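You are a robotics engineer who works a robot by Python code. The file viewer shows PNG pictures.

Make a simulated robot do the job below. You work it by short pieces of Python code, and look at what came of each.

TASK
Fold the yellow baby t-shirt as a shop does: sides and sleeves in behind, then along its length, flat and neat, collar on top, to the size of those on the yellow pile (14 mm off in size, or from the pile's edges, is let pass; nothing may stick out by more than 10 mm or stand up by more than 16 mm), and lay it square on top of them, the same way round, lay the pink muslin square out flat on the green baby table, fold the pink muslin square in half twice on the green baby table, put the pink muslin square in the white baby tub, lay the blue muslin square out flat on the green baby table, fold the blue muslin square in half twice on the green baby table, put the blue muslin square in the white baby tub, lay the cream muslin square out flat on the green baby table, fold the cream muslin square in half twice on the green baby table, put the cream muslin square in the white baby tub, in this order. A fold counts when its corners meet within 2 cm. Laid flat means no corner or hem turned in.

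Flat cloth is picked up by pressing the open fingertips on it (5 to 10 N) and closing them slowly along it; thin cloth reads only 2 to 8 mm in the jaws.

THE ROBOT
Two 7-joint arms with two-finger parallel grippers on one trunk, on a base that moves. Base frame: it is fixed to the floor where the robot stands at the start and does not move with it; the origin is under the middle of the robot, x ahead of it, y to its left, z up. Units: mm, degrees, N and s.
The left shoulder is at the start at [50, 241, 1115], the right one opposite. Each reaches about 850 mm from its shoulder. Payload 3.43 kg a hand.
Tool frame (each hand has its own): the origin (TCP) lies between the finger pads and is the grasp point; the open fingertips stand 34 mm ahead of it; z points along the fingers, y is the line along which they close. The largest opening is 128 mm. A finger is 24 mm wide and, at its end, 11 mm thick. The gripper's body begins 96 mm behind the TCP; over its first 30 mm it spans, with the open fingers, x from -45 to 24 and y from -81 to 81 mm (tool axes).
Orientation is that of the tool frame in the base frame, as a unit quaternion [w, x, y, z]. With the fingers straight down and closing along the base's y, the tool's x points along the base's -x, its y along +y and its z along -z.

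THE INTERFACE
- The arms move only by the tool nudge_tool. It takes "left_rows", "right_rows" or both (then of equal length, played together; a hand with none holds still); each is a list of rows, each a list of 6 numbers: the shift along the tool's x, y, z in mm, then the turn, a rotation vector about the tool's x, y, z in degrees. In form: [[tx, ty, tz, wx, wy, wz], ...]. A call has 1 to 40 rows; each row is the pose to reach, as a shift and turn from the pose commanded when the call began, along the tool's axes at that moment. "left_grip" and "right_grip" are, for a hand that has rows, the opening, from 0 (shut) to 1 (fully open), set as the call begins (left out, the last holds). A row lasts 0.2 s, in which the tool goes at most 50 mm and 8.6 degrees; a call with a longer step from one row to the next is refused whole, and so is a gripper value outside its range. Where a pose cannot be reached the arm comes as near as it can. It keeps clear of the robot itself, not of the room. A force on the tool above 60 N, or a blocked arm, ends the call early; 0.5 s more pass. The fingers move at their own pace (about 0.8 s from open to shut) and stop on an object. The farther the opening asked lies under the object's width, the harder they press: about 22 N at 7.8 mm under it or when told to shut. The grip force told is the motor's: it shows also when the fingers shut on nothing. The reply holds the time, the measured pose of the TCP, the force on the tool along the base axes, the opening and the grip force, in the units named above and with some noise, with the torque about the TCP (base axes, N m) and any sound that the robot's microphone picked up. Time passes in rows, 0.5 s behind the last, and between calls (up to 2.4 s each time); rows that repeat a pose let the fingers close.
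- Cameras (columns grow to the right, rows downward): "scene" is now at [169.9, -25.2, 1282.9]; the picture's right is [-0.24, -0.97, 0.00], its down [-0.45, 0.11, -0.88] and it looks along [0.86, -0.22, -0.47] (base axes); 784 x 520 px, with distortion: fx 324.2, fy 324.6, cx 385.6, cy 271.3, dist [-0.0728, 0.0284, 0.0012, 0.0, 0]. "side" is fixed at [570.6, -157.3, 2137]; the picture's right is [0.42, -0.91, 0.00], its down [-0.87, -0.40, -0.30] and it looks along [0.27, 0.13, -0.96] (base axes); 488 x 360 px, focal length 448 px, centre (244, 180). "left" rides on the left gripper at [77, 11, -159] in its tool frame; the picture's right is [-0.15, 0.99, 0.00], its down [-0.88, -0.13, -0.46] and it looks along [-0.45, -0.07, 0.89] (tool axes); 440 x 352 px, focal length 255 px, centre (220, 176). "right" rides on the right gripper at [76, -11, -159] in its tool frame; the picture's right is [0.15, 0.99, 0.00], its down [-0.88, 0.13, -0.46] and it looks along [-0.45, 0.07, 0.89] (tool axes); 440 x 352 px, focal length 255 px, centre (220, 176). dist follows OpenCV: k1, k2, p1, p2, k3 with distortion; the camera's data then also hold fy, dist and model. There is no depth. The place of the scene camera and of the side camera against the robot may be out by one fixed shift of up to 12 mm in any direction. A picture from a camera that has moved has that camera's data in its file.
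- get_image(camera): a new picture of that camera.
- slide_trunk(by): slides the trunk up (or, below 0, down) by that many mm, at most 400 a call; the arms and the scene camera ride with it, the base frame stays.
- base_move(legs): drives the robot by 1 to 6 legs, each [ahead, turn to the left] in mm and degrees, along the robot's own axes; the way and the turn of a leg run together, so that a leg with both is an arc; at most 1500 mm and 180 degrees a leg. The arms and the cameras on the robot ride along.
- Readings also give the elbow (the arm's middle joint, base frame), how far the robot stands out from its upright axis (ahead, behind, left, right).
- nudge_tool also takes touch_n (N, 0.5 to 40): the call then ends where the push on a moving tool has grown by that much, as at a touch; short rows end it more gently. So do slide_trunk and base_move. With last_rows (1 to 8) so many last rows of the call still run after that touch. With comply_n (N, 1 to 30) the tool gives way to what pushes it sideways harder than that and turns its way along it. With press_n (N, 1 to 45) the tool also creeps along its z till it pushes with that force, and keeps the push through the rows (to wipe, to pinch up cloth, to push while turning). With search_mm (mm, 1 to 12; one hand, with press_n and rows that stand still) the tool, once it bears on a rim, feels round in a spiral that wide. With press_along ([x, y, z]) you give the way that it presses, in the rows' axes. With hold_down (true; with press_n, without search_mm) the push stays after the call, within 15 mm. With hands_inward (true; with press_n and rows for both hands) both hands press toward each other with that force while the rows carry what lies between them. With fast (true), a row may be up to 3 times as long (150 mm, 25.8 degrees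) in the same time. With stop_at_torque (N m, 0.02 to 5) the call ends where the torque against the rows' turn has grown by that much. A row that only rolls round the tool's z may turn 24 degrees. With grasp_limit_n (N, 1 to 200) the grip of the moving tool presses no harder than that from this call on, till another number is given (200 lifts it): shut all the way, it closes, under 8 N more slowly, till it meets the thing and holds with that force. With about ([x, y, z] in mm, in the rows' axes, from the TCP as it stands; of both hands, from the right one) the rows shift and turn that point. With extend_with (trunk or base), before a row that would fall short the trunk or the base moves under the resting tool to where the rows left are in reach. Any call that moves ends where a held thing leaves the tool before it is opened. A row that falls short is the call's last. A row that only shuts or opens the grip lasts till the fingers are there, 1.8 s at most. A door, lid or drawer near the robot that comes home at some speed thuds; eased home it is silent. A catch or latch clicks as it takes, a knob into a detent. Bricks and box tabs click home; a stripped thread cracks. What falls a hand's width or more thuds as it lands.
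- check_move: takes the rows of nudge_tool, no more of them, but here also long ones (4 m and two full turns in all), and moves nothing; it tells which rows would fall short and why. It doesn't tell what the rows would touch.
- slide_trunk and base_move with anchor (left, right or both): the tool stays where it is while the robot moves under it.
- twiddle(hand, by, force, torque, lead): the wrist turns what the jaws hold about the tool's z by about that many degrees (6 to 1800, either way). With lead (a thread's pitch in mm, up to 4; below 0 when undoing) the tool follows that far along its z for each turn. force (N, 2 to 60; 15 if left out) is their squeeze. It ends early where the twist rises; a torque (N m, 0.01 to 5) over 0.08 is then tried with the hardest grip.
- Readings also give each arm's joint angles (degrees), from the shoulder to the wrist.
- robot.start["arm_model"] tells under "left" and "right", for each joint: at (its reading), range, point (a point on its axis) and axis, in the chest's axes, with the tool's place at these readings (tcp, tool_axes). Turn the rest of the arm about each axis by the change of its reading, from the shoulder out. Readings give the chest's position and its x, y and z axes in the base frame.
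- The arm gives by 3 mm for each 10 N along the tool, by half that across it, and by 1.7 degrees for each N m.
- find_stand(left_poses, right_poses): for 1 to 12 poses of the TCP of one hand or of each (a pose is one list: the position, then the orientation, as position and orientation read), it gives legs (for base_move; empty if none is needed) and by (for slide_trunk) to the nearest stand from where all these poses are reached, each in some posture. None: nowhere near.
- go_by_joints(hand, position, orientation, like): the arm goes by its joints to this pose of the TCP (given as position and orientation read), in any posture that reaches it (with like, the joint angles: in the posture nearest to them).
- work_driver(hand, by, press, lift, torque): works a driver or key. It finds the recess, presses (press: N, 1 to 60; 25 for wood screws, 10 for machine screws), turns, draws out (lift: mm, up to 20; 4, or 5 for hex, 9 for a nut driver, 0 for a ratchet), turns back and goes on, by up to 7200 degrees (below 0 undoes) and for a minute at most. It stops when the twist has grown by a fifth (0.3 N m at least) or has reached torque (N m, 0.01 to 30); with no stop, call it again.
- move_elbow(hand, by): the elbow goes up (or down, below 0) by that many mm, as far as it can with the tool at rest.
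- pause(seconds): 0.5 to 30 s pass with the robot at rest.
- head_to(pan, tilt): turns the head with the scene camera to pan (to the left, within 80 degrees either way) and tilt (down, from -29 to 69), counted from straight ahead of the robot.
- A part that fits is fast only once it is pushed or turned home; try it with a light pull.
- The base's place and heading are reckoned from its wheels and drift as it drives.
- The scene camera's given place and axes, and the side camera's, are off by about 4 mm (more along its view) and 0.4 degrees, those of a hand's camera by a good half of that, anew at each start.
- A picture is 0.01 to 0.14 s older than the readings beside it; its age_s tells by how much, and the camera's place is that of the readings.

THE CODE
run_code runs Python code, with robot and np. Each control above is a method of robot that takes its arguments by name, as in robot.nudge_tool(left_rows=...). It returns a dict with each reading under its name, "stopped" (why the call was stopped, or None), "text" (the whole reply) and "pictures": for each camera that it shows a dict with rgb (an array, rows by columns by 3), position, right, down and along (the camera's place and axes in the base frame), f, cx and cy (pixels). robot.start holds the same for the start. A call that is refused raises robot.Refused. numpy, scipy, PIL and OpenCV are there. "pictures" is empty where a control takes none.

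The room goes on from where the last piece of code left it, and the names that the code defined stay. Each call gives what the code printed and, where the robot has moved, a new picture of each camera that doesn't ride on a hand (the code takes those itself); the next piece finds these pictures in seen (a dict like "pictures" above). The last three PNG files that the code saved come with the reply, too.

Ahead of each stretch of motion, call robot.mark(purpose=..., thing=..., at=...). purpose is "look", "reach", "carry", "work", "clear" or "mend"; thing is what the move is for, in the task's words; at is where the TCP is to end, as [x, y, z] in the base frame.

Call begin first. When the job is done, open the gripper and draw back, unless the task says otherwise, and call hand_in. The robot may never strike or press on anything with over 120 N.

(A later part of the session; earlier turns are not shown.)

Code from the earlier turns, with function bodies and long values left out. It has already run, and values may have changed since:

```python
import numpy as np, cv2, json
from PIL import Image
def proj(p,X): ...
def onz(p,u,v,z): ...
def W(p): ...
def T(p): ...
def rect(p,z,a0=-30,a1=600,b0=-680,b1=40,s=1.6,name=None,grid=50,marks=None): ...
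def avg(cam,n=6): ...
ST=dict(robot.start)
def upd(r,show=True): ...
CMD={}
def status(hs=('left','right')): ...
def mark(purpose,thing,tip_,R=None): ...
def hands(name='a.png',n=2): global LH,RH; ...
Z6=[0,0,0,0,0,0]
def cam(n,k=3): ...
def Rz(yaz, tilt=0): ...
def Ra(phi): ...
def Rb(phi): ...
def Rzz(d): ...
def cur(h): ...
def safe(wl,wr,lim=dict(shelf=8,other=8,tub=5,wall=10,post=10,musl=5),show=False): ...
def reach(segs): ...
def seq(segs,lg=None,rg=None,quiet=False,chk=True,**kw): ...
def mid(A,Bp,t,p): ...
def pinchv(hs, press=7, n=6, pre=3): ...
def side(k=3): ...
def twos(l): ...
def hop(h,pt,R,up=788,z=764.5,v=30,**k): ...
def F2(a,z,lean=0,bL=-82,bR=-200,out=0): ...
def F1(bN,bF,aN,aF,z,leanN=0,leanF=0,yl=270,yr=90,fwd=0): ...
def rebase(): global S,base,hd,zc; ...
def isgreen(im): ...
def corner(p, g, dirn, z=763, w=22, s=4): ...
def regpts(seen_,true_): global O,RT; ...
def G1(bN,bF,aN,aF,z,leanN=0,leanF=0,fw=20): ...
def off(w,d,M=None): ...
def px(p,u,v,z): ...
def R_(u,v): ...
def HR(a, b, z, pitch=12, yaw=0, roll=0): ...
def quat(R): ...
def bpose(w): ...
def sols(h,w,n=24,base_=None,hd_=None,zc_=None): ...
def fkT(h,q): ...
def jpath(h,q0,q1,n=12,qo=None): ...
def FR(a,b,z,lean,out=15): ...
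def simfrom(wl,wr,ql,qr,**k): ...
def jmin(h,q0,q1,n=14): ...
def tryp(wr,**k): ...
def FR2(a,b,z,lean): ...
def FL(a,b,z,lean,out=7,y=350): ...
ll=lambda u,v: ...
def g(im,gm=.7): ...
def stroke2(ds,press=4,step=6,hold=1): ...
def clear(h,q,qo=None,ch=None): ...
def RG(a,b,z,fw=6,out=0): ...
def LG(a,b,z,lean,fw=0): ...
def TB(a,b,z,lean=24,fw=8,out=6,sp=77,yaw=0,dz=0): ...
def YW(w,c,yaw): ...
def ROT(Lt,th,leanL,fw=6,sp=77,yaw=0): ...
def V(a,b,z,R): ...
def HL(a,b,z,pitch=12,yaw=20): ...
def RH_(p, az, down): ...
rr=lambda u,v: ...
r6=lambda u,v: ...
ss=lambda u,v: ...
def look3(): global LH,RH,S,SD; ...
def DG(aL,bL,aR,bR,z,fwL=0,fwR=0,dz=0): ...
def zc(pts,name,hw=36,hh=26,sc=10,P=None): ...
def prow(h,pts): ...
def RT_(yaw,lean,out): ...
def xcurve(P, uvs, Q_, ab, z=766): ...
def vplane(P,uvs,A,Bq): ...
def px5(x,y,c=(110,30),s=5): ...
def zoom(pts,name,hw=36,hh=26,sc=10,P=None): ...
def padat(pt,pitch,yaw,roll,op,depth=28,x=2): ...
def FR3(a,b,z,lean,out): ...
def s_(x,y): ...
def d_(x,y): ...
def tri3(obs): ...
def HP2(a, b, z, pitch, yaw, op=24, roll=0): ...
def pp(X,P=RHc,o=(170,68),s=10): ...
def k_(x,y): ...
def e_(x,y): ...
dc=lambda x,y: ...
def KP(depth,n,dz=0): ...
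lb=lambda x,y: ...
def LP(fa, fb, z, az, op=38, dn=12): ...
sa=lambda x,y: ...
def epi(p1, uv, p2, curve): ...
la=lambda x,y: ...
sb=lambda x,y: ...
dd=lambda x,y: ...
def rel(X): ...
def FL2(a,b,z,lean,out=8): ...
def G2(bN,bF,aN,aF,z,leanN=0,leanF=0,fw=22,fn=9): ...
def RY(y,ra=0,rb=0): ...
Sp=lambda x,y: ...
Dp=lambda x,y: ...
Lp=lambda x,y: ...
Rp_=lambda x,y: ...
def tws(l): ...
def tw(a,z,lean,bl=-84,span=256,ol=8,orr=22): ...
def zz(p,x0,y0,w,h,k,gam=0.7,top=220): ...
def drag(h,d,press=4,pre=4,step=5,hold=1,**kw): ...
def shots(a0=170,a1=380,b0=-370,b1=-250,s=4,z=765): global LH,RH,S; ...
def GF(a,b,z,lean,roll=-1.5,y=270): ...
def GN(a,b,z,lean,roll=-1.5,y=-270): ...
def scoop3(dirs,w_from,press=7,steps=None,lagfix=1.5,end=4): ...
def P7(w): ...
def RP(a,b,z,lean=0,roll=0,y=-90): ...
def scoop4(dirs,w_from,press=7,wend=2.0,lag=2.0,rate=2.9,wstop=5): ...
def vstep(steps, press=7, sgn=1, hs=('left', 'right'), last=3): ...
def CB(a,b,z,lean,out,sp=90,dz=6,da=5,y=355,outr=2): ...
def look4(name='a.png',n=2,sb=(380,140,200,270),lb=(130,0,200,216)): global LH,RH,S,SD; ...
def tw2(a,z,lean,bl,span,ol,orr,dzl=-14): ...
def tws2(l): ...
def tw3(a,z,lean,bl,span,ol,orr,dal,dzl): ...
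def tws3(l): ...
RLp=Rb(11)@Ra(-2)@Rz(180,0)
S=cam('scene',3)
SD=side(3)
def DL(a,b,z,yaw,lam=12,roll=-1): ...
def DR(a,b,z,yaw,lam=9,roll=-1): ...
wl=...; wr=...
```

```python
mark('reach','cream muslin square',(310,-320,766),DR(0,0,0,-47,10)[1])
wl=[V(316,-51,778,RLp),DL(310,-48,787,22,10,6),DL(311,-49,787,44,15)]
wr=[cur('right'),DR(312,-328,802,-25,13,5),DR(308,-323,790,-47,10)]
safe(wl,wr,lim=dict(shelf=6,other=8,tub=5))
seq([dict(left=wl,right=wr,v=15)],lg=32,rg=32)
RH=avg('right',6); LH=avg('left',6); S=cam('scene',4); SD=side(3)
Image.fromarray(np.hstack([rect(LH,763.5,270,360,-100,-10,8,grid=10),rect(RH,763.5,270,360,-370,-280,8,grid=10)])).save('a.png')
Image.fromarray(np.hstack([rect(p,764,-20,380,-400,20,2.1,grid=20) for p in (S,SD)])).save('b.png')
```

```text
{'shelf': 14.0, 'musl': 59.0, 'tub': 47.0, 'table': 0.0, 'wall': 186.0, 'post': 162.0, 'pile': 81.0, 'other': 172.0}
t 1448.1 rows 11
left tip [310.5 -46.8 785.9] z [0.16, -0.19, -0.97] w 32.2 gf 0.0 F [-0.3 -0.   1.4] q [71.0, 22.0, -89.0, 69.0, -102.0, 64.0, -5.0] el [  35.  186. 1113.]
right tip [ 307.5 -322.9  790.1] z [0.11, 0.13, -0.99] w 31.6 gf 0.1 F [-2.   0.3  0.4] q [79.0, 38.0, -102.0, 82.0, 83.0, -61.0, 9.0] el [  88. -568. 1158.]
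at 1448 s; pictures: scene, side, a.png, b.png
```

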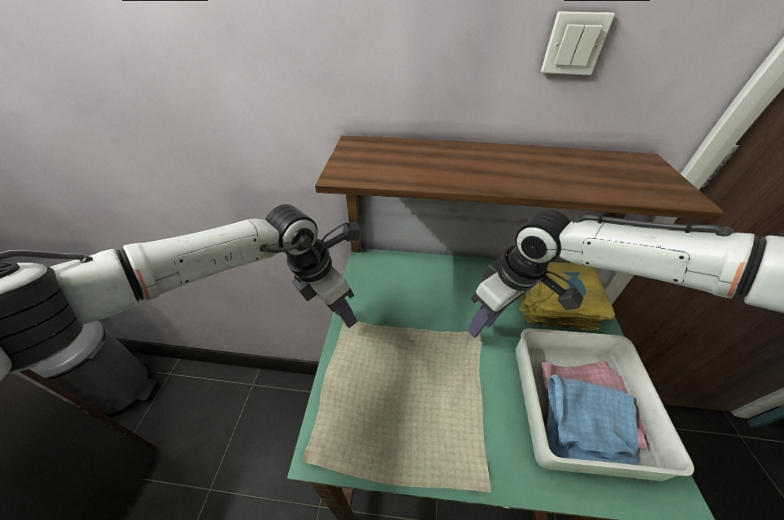

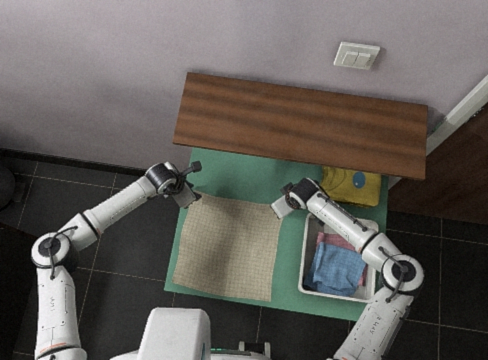

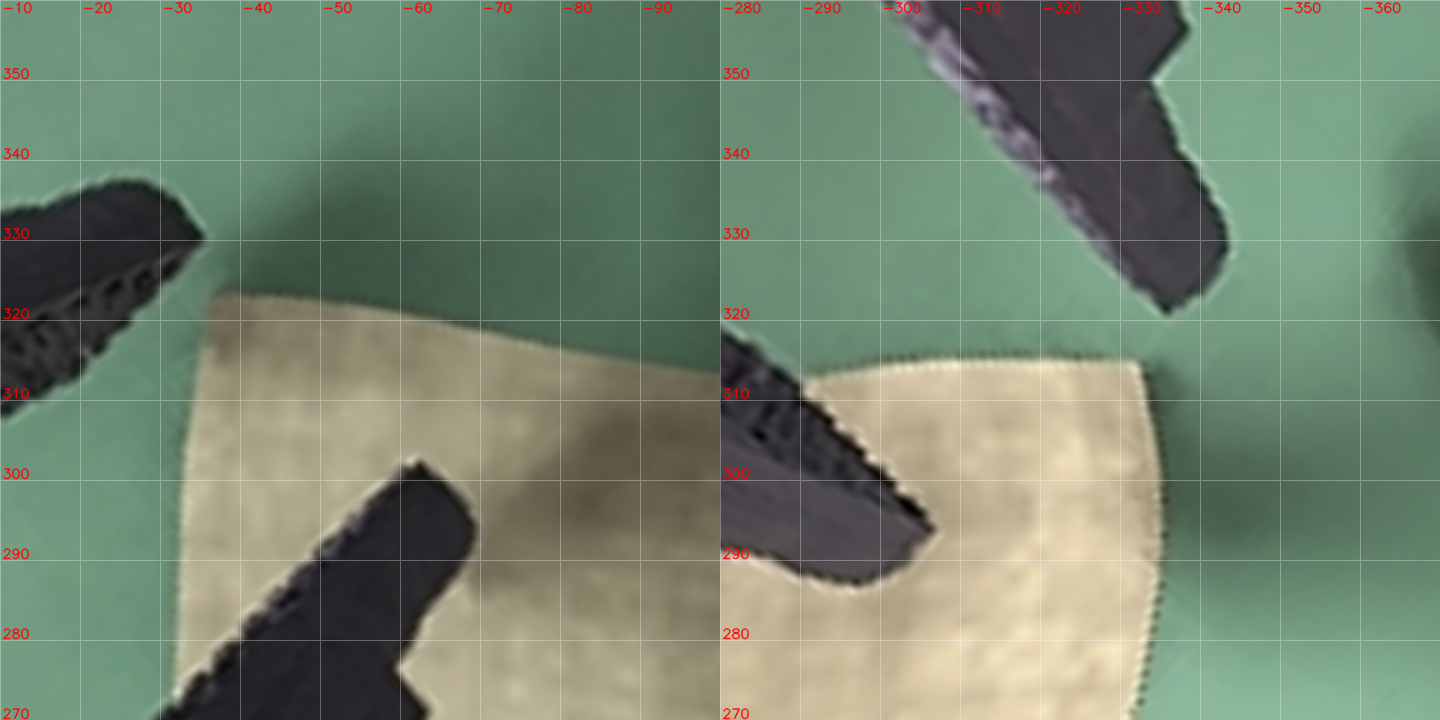

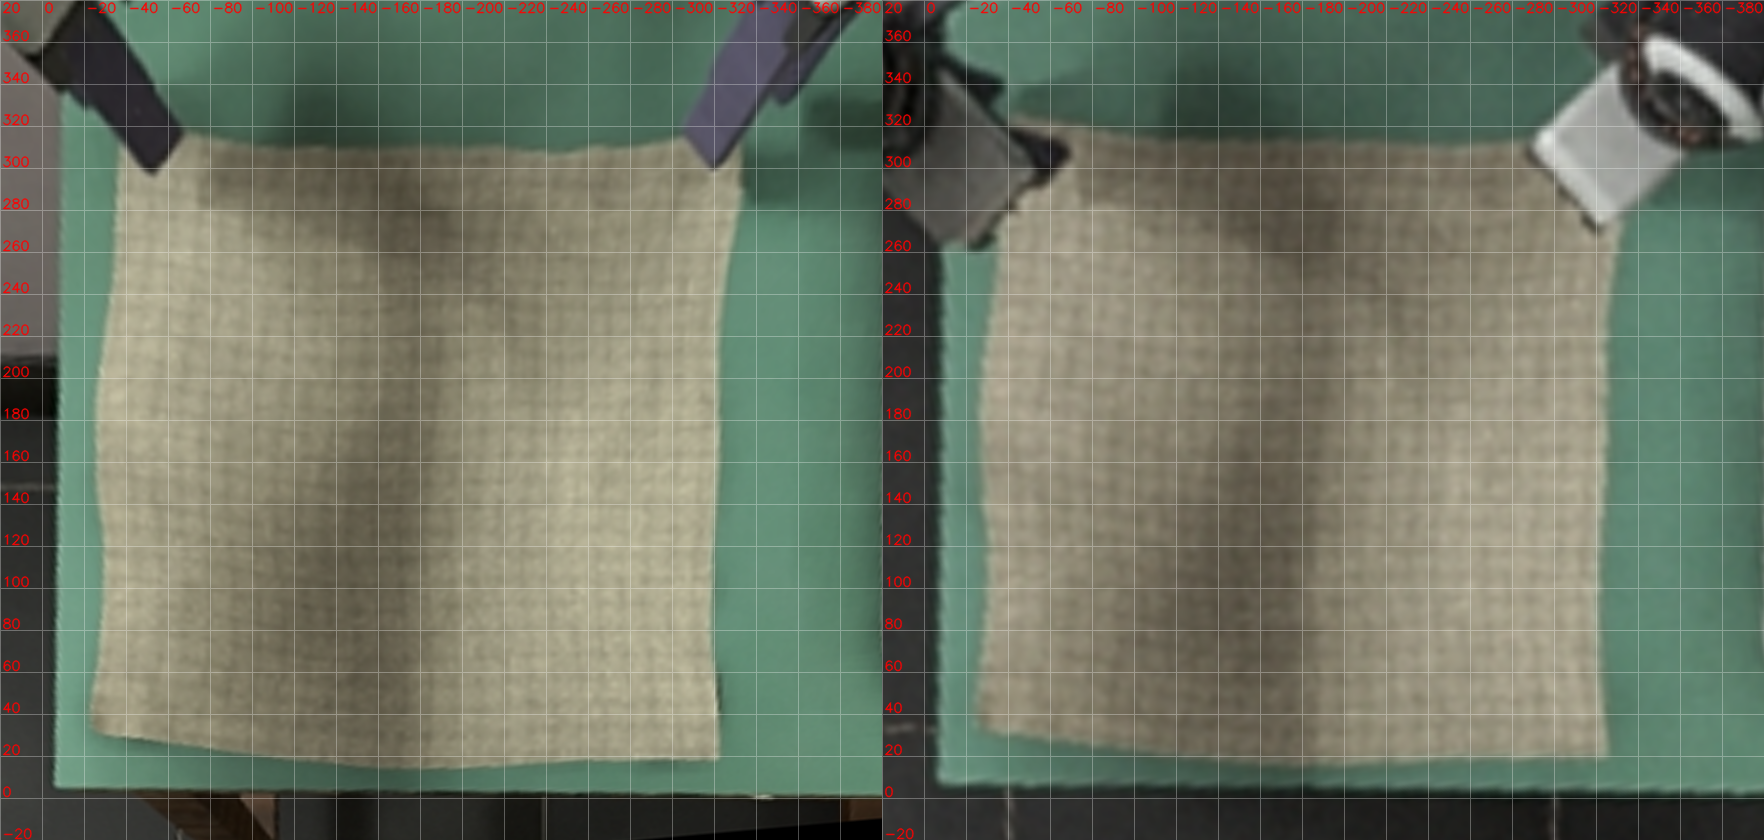

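```python
for h,P_ in (('left',LH),('right',RH)):
    p,R=cur(h)
    for sy in (-1,1):
        X=p+R@np.array([11,sy*ST[h+'_width']/2,-1]); u=np.ravel(proj(P_,W(X))); print(h,sy,X.round(1),T(onz(P_,*u,763.5)).round(1))
```

```text
left -1 [329.4 -42.9 789.4] [330.1 -39.5 763.5]
left 1 [306.3 -65.4 790. ] [304.  -64.8 763.5]
right -1 [ 310.3 -341.9  788.9] [ 320.4 -332.6  763.5]
right 1 [ 288.6 -318.9  789.5] [ 295.8 -306.1  763.5]
at 1448 s; pictures: none, as the robot has not moved
```

```python
upd(robot.pause(seconds=1.0))
seq([dict(left=[DL(319,-51,767,44,15)],right=[DR(311.8,-317.8,766,-47,10)],v=9)],quiet=True); status()
pinchv(('left','right'),press=8,n=6,pre=4)
hands('a.png',4)
```

```text
left tip [318.7 -51.2 766.6] z [0.17, -0.2, -0.96] w 32.2 gf 0.1 F [ 0.2 -0.8  0.7] q [69.0, 20.0, -89.0, 64.0, -102.0, 62.0, -7.0] el [  37.  174. 1102.]
right tip [ 312.1 -317.8  765.6] z [0.11, 0.13, -0.99] w 31.6 gf 0.1 F [-1.1 -1.5 -0.1] q [78.0, 35.0, -104.0, 78.0, 84.0, -58.0, 8.0] el [  93. -556. 1148.]
pressed [([319.5, -51.8, 763.9], 6.4), ([312.3, -317.2, 762.5], 8.6)]
t 1453.2
left tip [318.4 -56.1 764.1] z [0.17, -0.21, -0.96] w 1.8 gf 21.9 F [-4.  -2.5  8.9] q [69.0, 19.0, -88.0, 63.0, -102.0, 61.0, -8.0] el [  38.  170. 1100.]
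right tip [ 312.  -314.4  762.9] z [0.12, 0.14, -0.98] w 1.8 gf 22.0 F [-2.9  0.1  7.3] q [78.0, 35.0, -104.0, 78.0, 84.0, -57.0, 9.0] el [  93. -554. 1145.]
at 1453 s; pictures: scene, side, a.png
```

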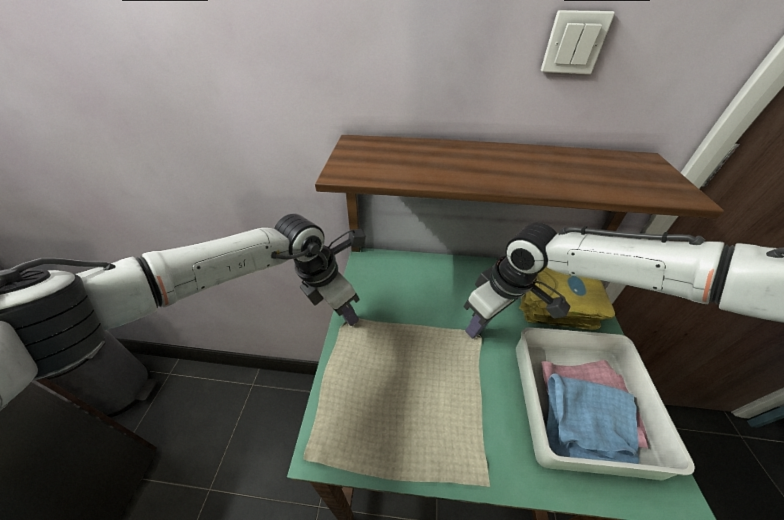

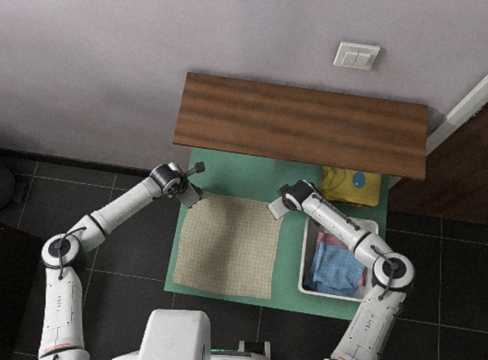

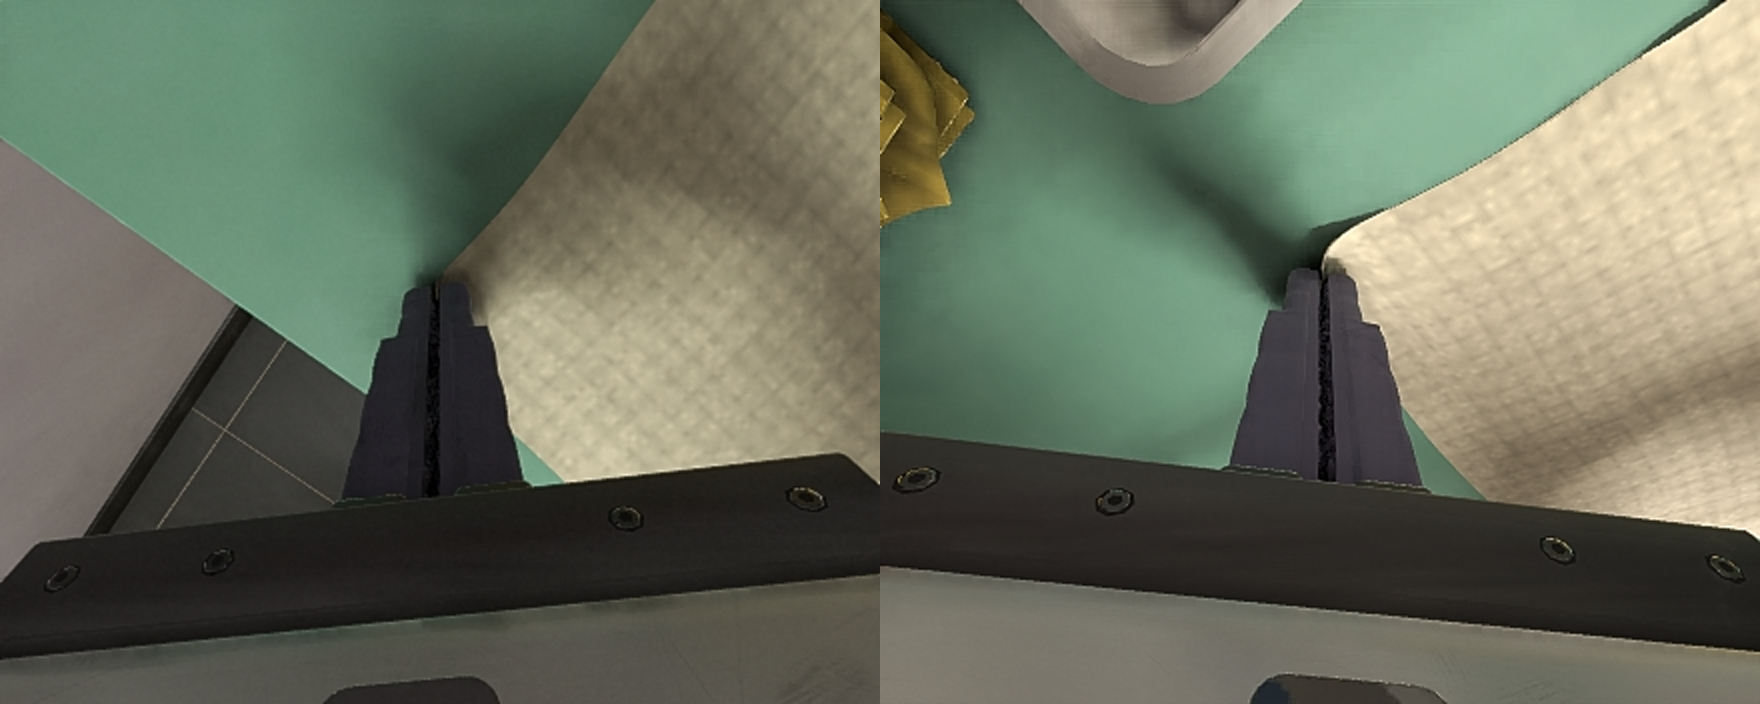

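```python
S=cam('scene',5); SD=side(4)
Image.fromarray(np.vstack([rect(p,763.5,-10,90,-350,0,5,grid=10) for p in (S,SD)])).save('a.png')
```

```text
at 1453 s; pictures: a.png
```

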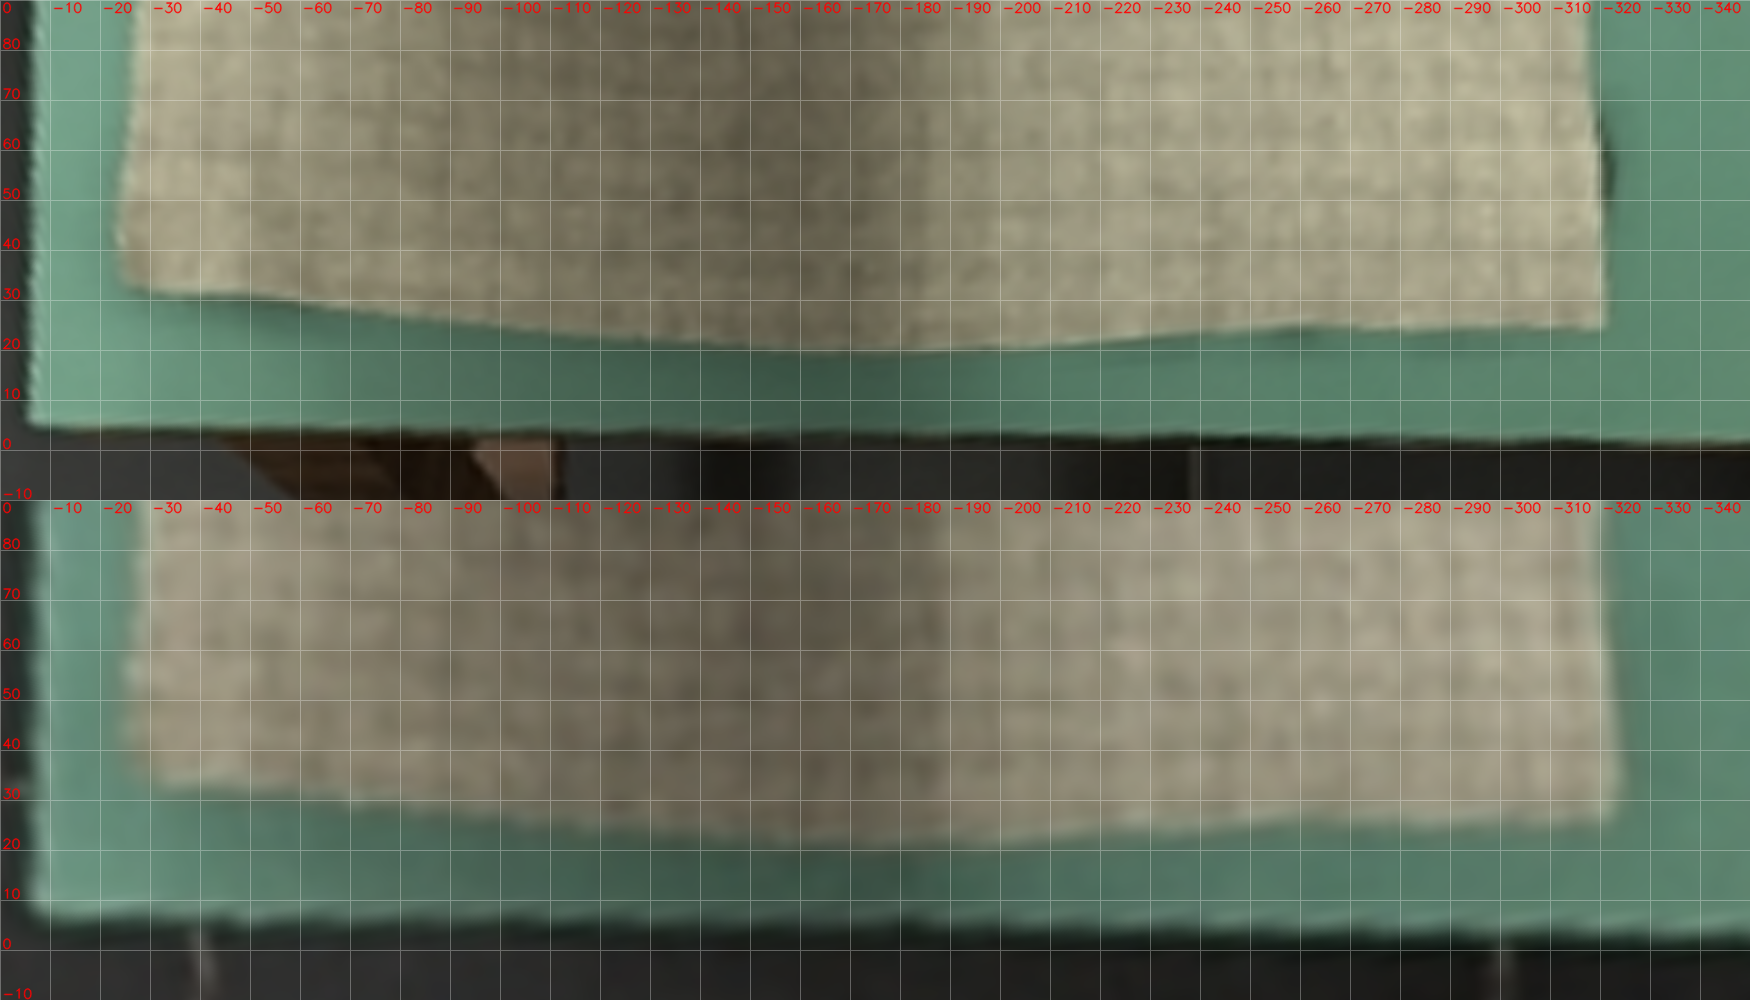

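```python
def FA(aL,bL,aR,bR,z,t,lean=None):
    # t: 0 at the far pick .. 1 at the near placing; the hands keep leaning near-outward and spin about their own axes
    lL=15+(18-15)*t if lean is None else lean; lR=10+(18-10)*min(1,1.5*t) if lean is None else lean
    RL=Rzz(44-2*t)@Ra(-lL)@Rzz(-90*t)@Rz(180,0); RR=Rzz(-47-t)@Ra(lR)@Rzz(90*t)@Rz(-180,0)
    return V(aL,bL,z,RL),V(aR,bR,z,RR)
ARC=[(311,-56.5,304,-313.5,779,0.02),(284,-55,276,-311,806,0.15),(243,-53,235,-309,836,0.35),(190,-51,182,-307,846,0.55),(132,-49,123,-304.5,829,0.78),(84,-47,74,-302,799,0.95),(62,-46,52,-301,783,1)]
P=[FA(*x) for x in ARC]; wl=[p[0] for p in P]; wr=[p[1] for p in P]
Pe=FA(47,-46,37,-300,771,1)
try: safe(wl+[Pe[0]],wr+[Pe[1]],lim=dict(shelf=6,other=8,tub=5),show=True)
except Exception as e: print(e)
print(reach([dict(left=wl+[Pe[0]],right=wr+[Pe[1]],v=18)])); print(Pe[0][1].round(2),Pe[1][1].round(2))
```

```text
0 0.0 e 0.0 0.0 [  70   19  -90   63 -101   60   -7] [ 66  36 -85  78  72 -67   6] [23, 63, 61, 0, 179, 156, 63, 172]
0 1.0 e 0.0 0.0 [  72   21  -91   69 -103   62   -5] [ 65  37 -81  83  69 -71   7] [21, 69, 59, 14, 190, 168, 82, 168]
1 1.0 e 0.0 0.0 [  74   26  -92   80 -104   64  -10] [ 67  42 -83  94  69 -71   2] [35, 98, 60, 40, 226, 201, 109, 166]
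2 1.0 e 0.0 0.0 [  77   33  -92   95 -105   66  -21] [ 69  49 -84 108  68 -72  -7] [76, 120, 67, 68, 268, 243, 134, 169]
3 1.0 e 0.0 0.0 [  76   40  -92  109 -109   67  -31] [ 66  54 -83 122  62 -73 -17] [129, 179, 74, 77, 322, 297, 175, 181]
4 1.0 e 0.0 0.0 [  70   45  -91  121 -118   68  -45] [ 57  57 -82 133  52 -74 -29] [186, 240, 70, 60, 378, 353, 227, 181]
5 1.0 e 0.0 0.0 [  59   49  -90  128 -129   69  -57] [ 45  57 -81 138  39 -75 -40] [244, 284, 69, 31, 432, 407, 268, 190]
6 1.0 e 0.0 0.0 [  53   50  -88  130 -134   69  -61] [ 37  57 -80 140  32 -76 -43] [265, 304, 70, 15, 456, 431, 277, 185]
7 1.0 e 0.0 0.0 [  48   51  -87  131 -138   69  -61] [ 32  56 -79 140  28 -77 -43] [282, 321, 73, 3, 471, 446, 285, 184]
{'shelf': 14.0, 'musl': 63.0, 'tub': 58.0, 'table': 0.0, 'wall': 179.0, 'post': 156.0, 'pile': 63.0, 'other': 165.0}
(21, 'every row is in reach')
[[-0.7 -0.6  0.2]
 [-0.7  0.7 -0.2]
 [ 0.  -0.3 -0.9]] [[ 0.7 -0.7  0.2]
 [-0.7 -0.6  0.2]
 [ 0.  -0.3 -0.9]]
at 1453 s; pictures: scene, side
```

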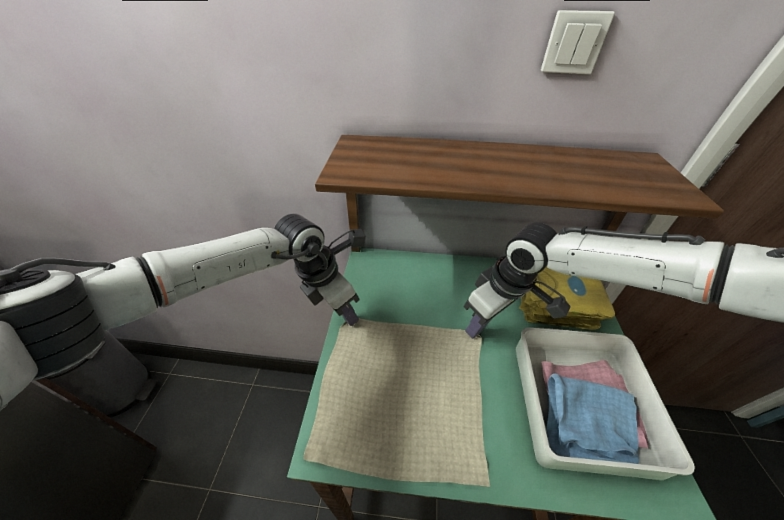

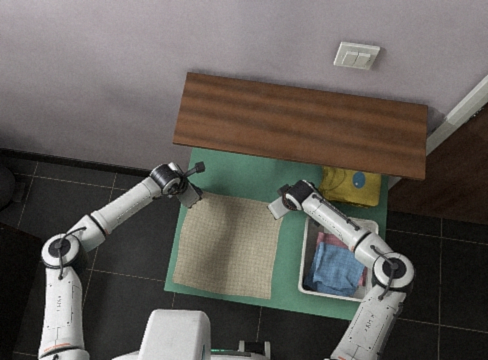

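```python
mark('work','cream muslin square',Pe[1][0],Pe[1][1])
seq([dict(left=wl,right=wr,v=17)])
RH=avg('right',4); LH=avg('left',4); S=cam('scene',4); SD=side(3)
Image.fromarray(np.hstack([rect(p,764,-20,220,-360,0,2.5,grid=20) for p in (S,SD)])).save('b.png')
Image.fromarray(np.hstack([rect(LH,763.5,0,100,-100,0,8,grid=10),rect(RH,763.5,0,100,-350,-250,8,grid=10)])).save('a.png')
```

```text
t 1457.9 rows 21
left tip [ 64.1 -43.6 781.6] z [0.2, -0.22, -0.95] w 1.8 gf 22.2 F [-0.3  0.4  1. ] q [71.0, 48.0, -108.0, 130.0, -133.0, 60.0, -51.0] el [ -48.  297. 1129.]
right tip [  53.  -302.9  780.9] z [0.23, 0.2, -0.95] w 1.6 gf 22.3 F [-1.3 -0.2 -1. ] q [78.0, 51.0, -124.0, 139.0, 33.0, -63.0, -21.0] el [  44. -629. 1153.]
at 1458 s; pictures: scene, side, b.png, a.png
```

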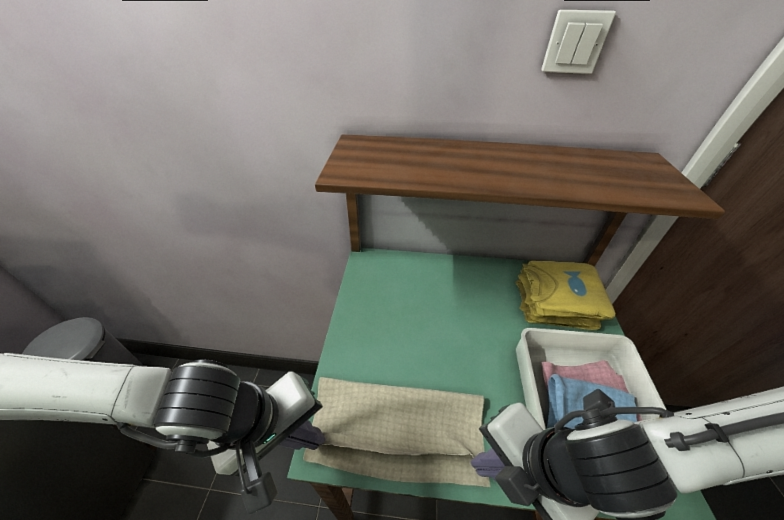

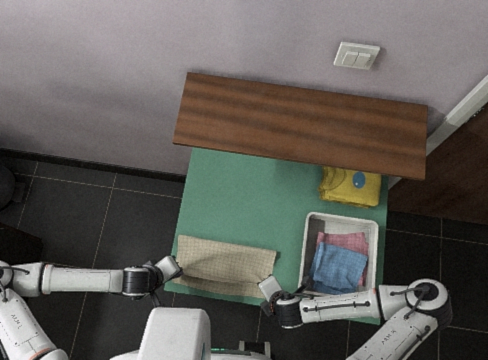

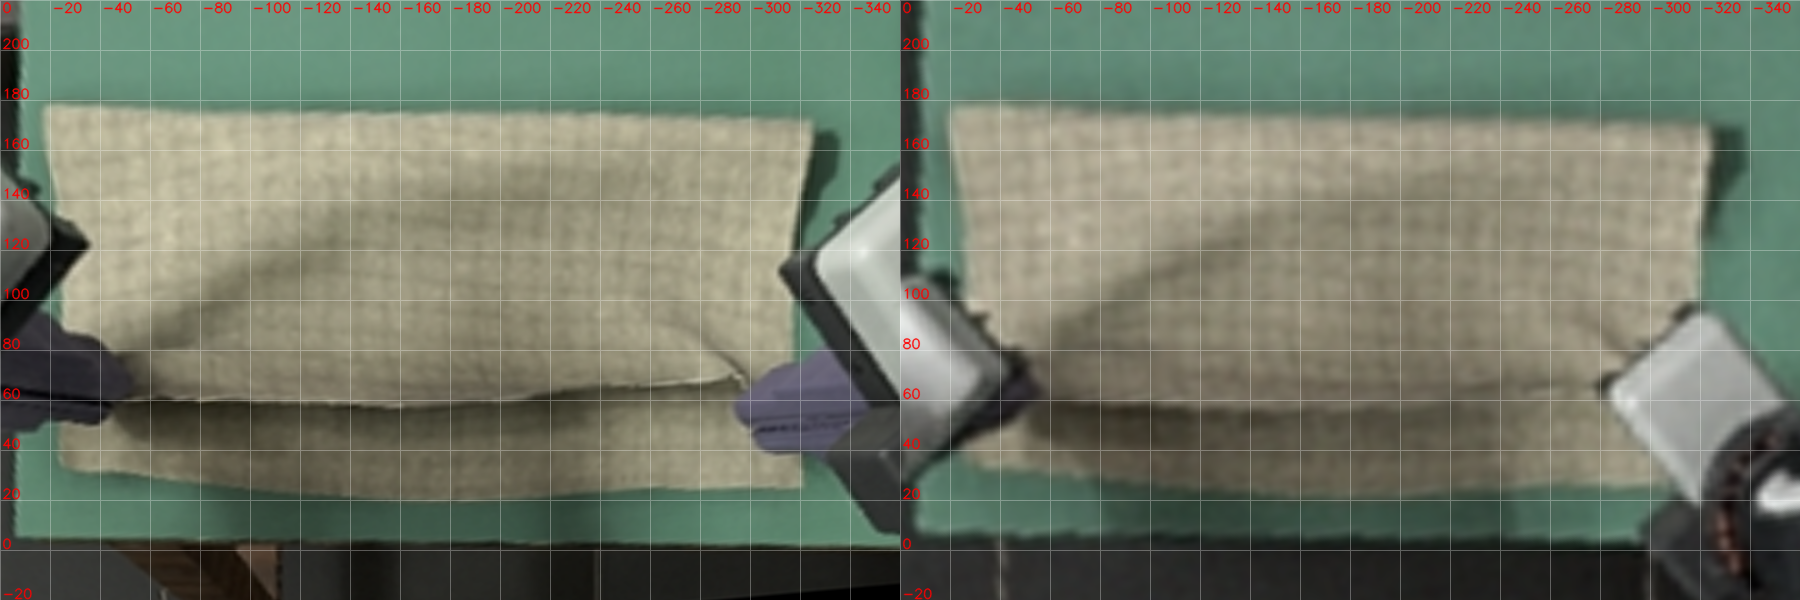

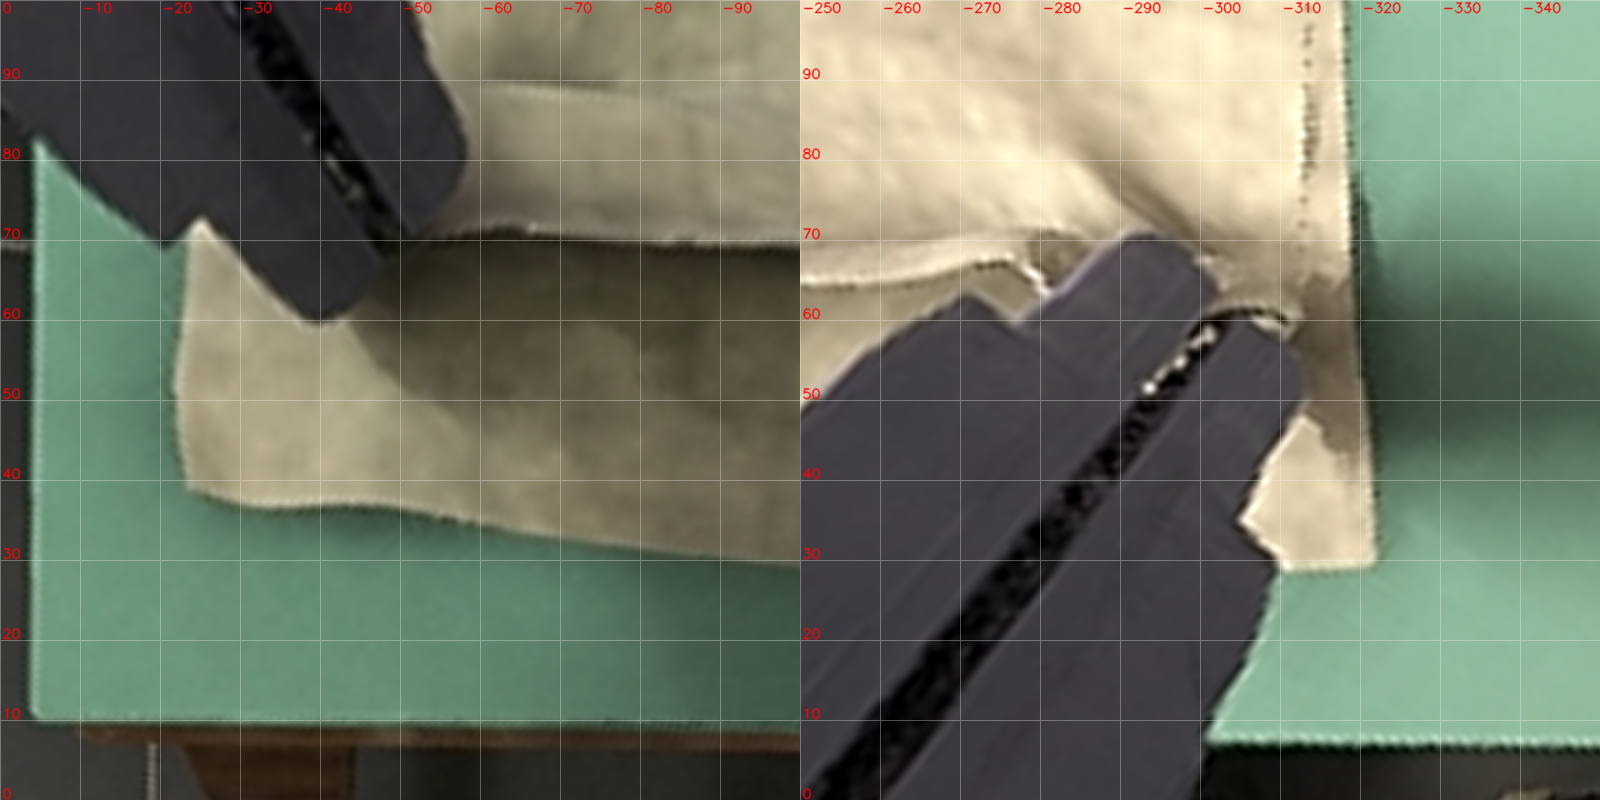

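```python
Pe=FA(50.5,-44,39,-301.5,771,1)
seq([dict(left=[Pe[0]],right=[Pe[1]],v=8)],quiet=True)
mark('clear','cream muslin square',(15,-330,800),Pe[1][1])
seq([dict(left=[Pe[0]],right=[Pe[1]],v=8,hold=0)],lg=20,rg=20,quiet=True)
P=[FA(37,-30,25,-315,771.5,1),FA(26,-18,13,-327,775,1,14),FA(22,-12,10,-332,805,1,10)]
seq([dict(left=[p[0] for p in P],right=[p[1] for p in P],v=8)])
RH=avg('right',4); LH=avg('left',4); S=cam('scene',4); SD=side(3)
Image.fromarray(np.hstack([rect(p,764,-20,220,-360,0,2.5,grid=20) for p in (S,SD)])).save('b.png')
Image.fromarray(np.hstack([rect(LH,764.5,0,100,-100,0,8,grid=10),rect(RH,764.5,0,100,-350,-250,8,grid=10)])).save('a.png')
```

```text
11 right hand would fall short: row 7, 8, 9, 10, 11 (row 7: joint 4 at its end (1 is at the shoulder); short by 5.0 mm and 1.0 degrees; the last pose is in reach with the trunk moved by -300.0 mm; with extend_with the robot looks for a place from which the rows are in reach)
Traceback (most recent call last):
  File "code659", line 6, in <module>
    seq([dict(left=[p[0] for p in P],right=[p[1] for p in P],v=8)])
    ~~~^^^^^^^^^^^^^^^^^^^^^^^^^^^^^^^^^^^^^^^^^^^^^^^^^^^^^^^^^^^^
  File "code170", line 30, in seq
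    if 'every row is in reach' not in t: print(N,t); raise Short('reach')
                                                     ^^^^^^^^^^^^^^^^^^^^
Short: reach
at 1460 s; pictures: scene, side
```

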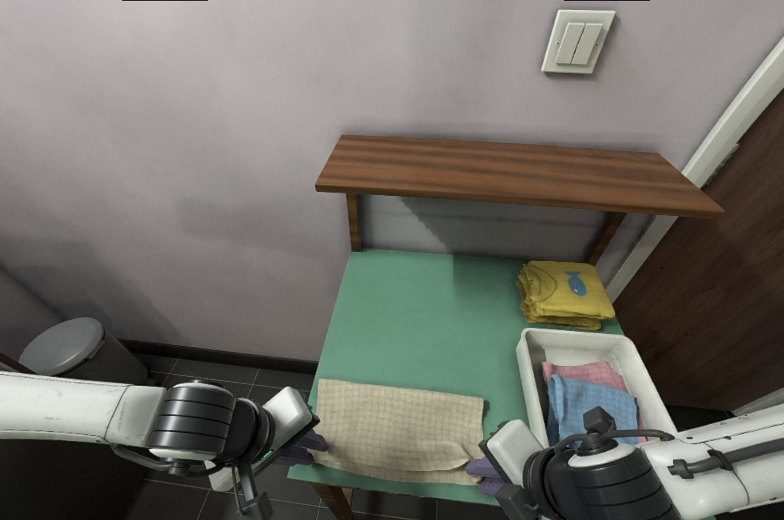

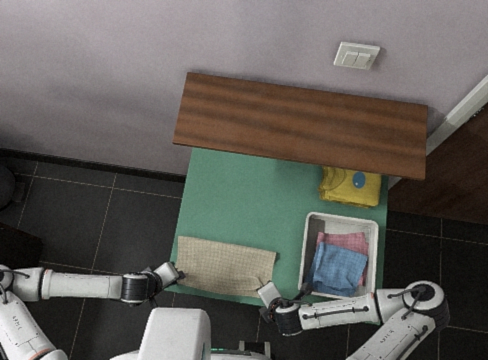

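```python
status()
RH=avg('right',4); LH=avg('left',4); S=cam('scene',4)
Image.fromarray(np.hstack([rect(LH,764.5,0,100,-100,0,8,grid=10),rect(RH,764.5,0,100,-350,-250,8,grid=10)])).save('a.png')
P=[FA(37,-30,26,-314,772,1,13),FA(27,-19,15,-325,776,1,7),FA(28,-14,18,-328,805,1,2)]
print(reach([dict(left=[p[0] for p in P],right=[p[1] for p in P],v=8)]))
```

```text
left tip [ 49.9 -43.7 771. ] z [0.21, -0.23, -0.95] w 19.8 gf 0.0 F [-0.2 -1.2  1.5] q [68.0, 49.0, -109.0, 131.0, -137.0, 60.0, -50.0] el [ -56.  300. 1121.]
right tip [  38.9 -301.1  770.7] z [0.23, 0.21, -0.95] w 19.6 gf 0.0 F [-1.  -0.5 -0.1] q [74.0, 51.0, -124.0, 140.0, 27.0, -64.0, -19.0] el [  41. -628. 1140.]
(10, 'every row is in reach')
at 1460 s; pictures: scene, side, a.png
```

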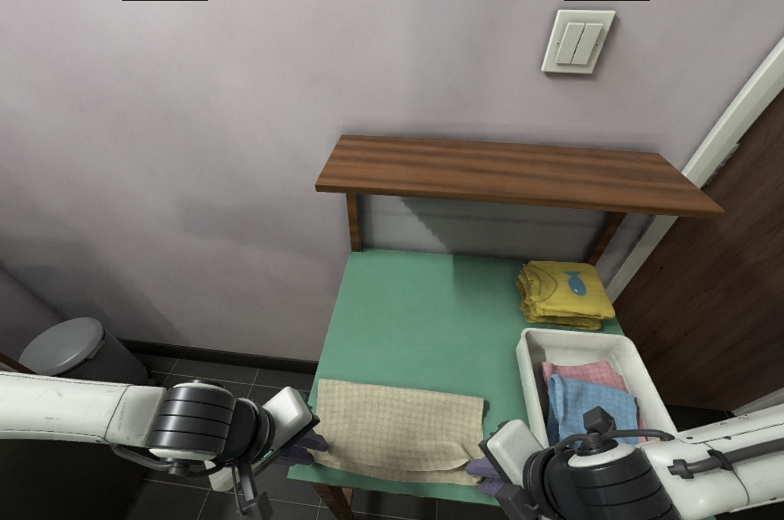

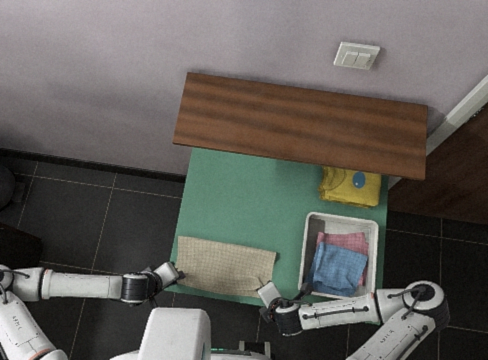

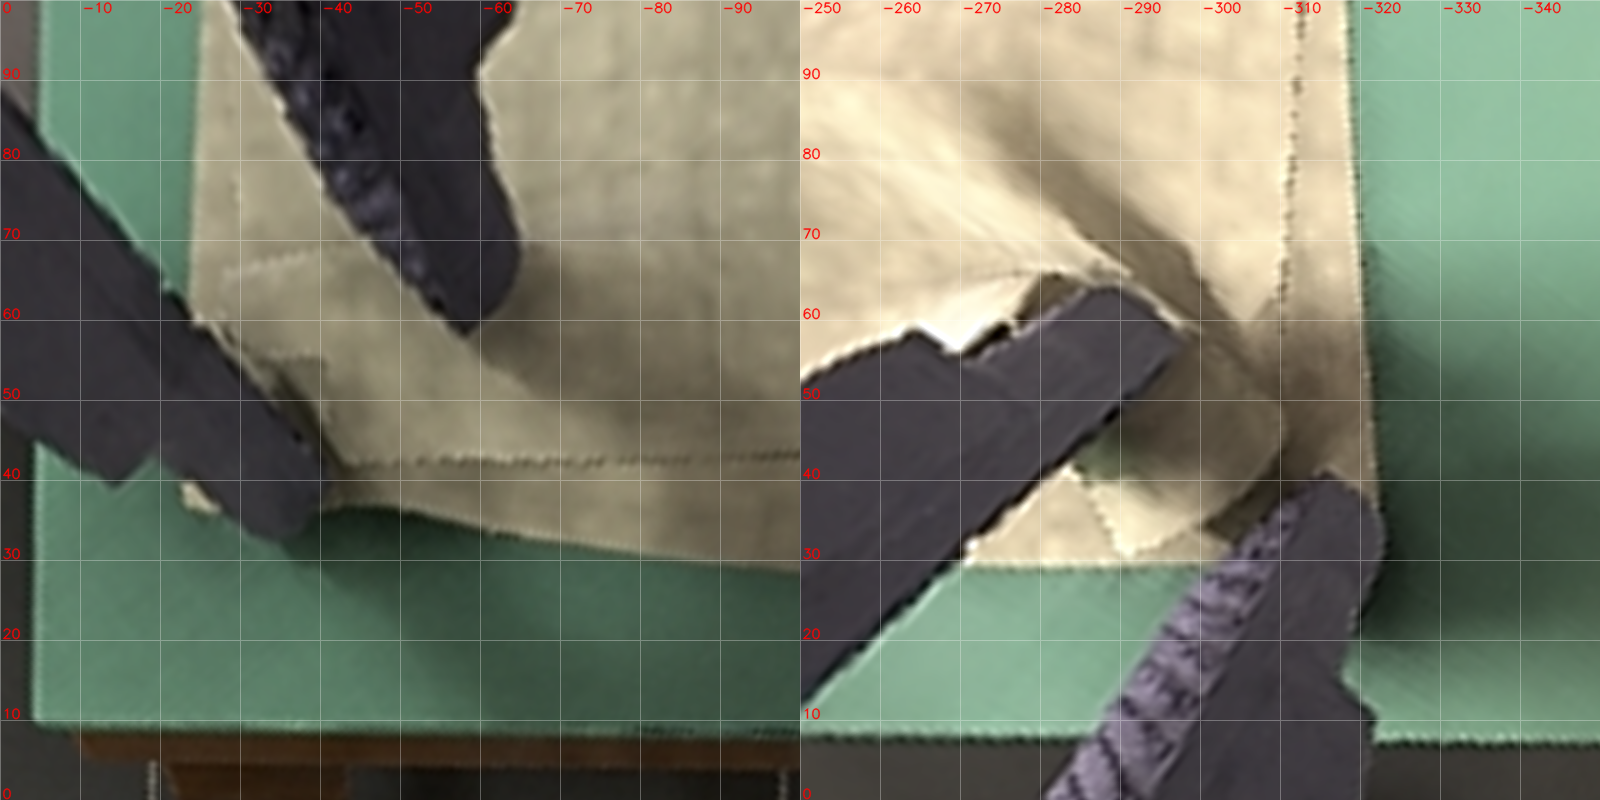

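```python
PR=[FA(0,0,27,-313,769.5,1,13),FA(0,0,15,-326,772,1,7),FA(0,0,18,-328,803,1,2)]
PL=[FA(45,-38,0,0,777,1,15),FA(40,-32,0,0,790,1,10),FA(38,-28,0,0,805,1,5)]
seq([dict(left=[p[0] for p in PL],right=[p[1] for p in PR],v=8)])
RH=avg('right',4); LH=avg('left',4); S=cam('scene',4); SD=side(3)
Image.fromarray(np.hstack([rect(p,764,-20,220,-360,0,2.5,grid=20) for p in (S,SD)])).save('b.png')
Image.fromarray(np.hstack([rect(LH,764.5,0,100,-100,0,8,grid=10),rect(RH,764.5,0,100,-350,-250,8,grid=10)])).save('a.png')
```

```text
t 1462.7 rows 10
left tip [ 38.  -27.8 805. ] z [0.06, -0.07, -1.0] w 19.8 gf 0.1 F [ 0.8 -1.2  1.2] q [77.0, 43.0, -106.0, 130.0, -118.0, 74.0, -52.0] el [ -20.  279. 1146.]
right tip [  17.9 -327.5  803.2] z [0.03, 0.03, -1.0] w 19.6 gf 0.0 F [-2.  -0.  -0.2] q [86.0, 47.0, -121.0, 140.0, 58.0, -70.0, -27.0] el [  64. -611. 1181.]
at 1463 s; pictures: scene, side, b.png, a.png
```

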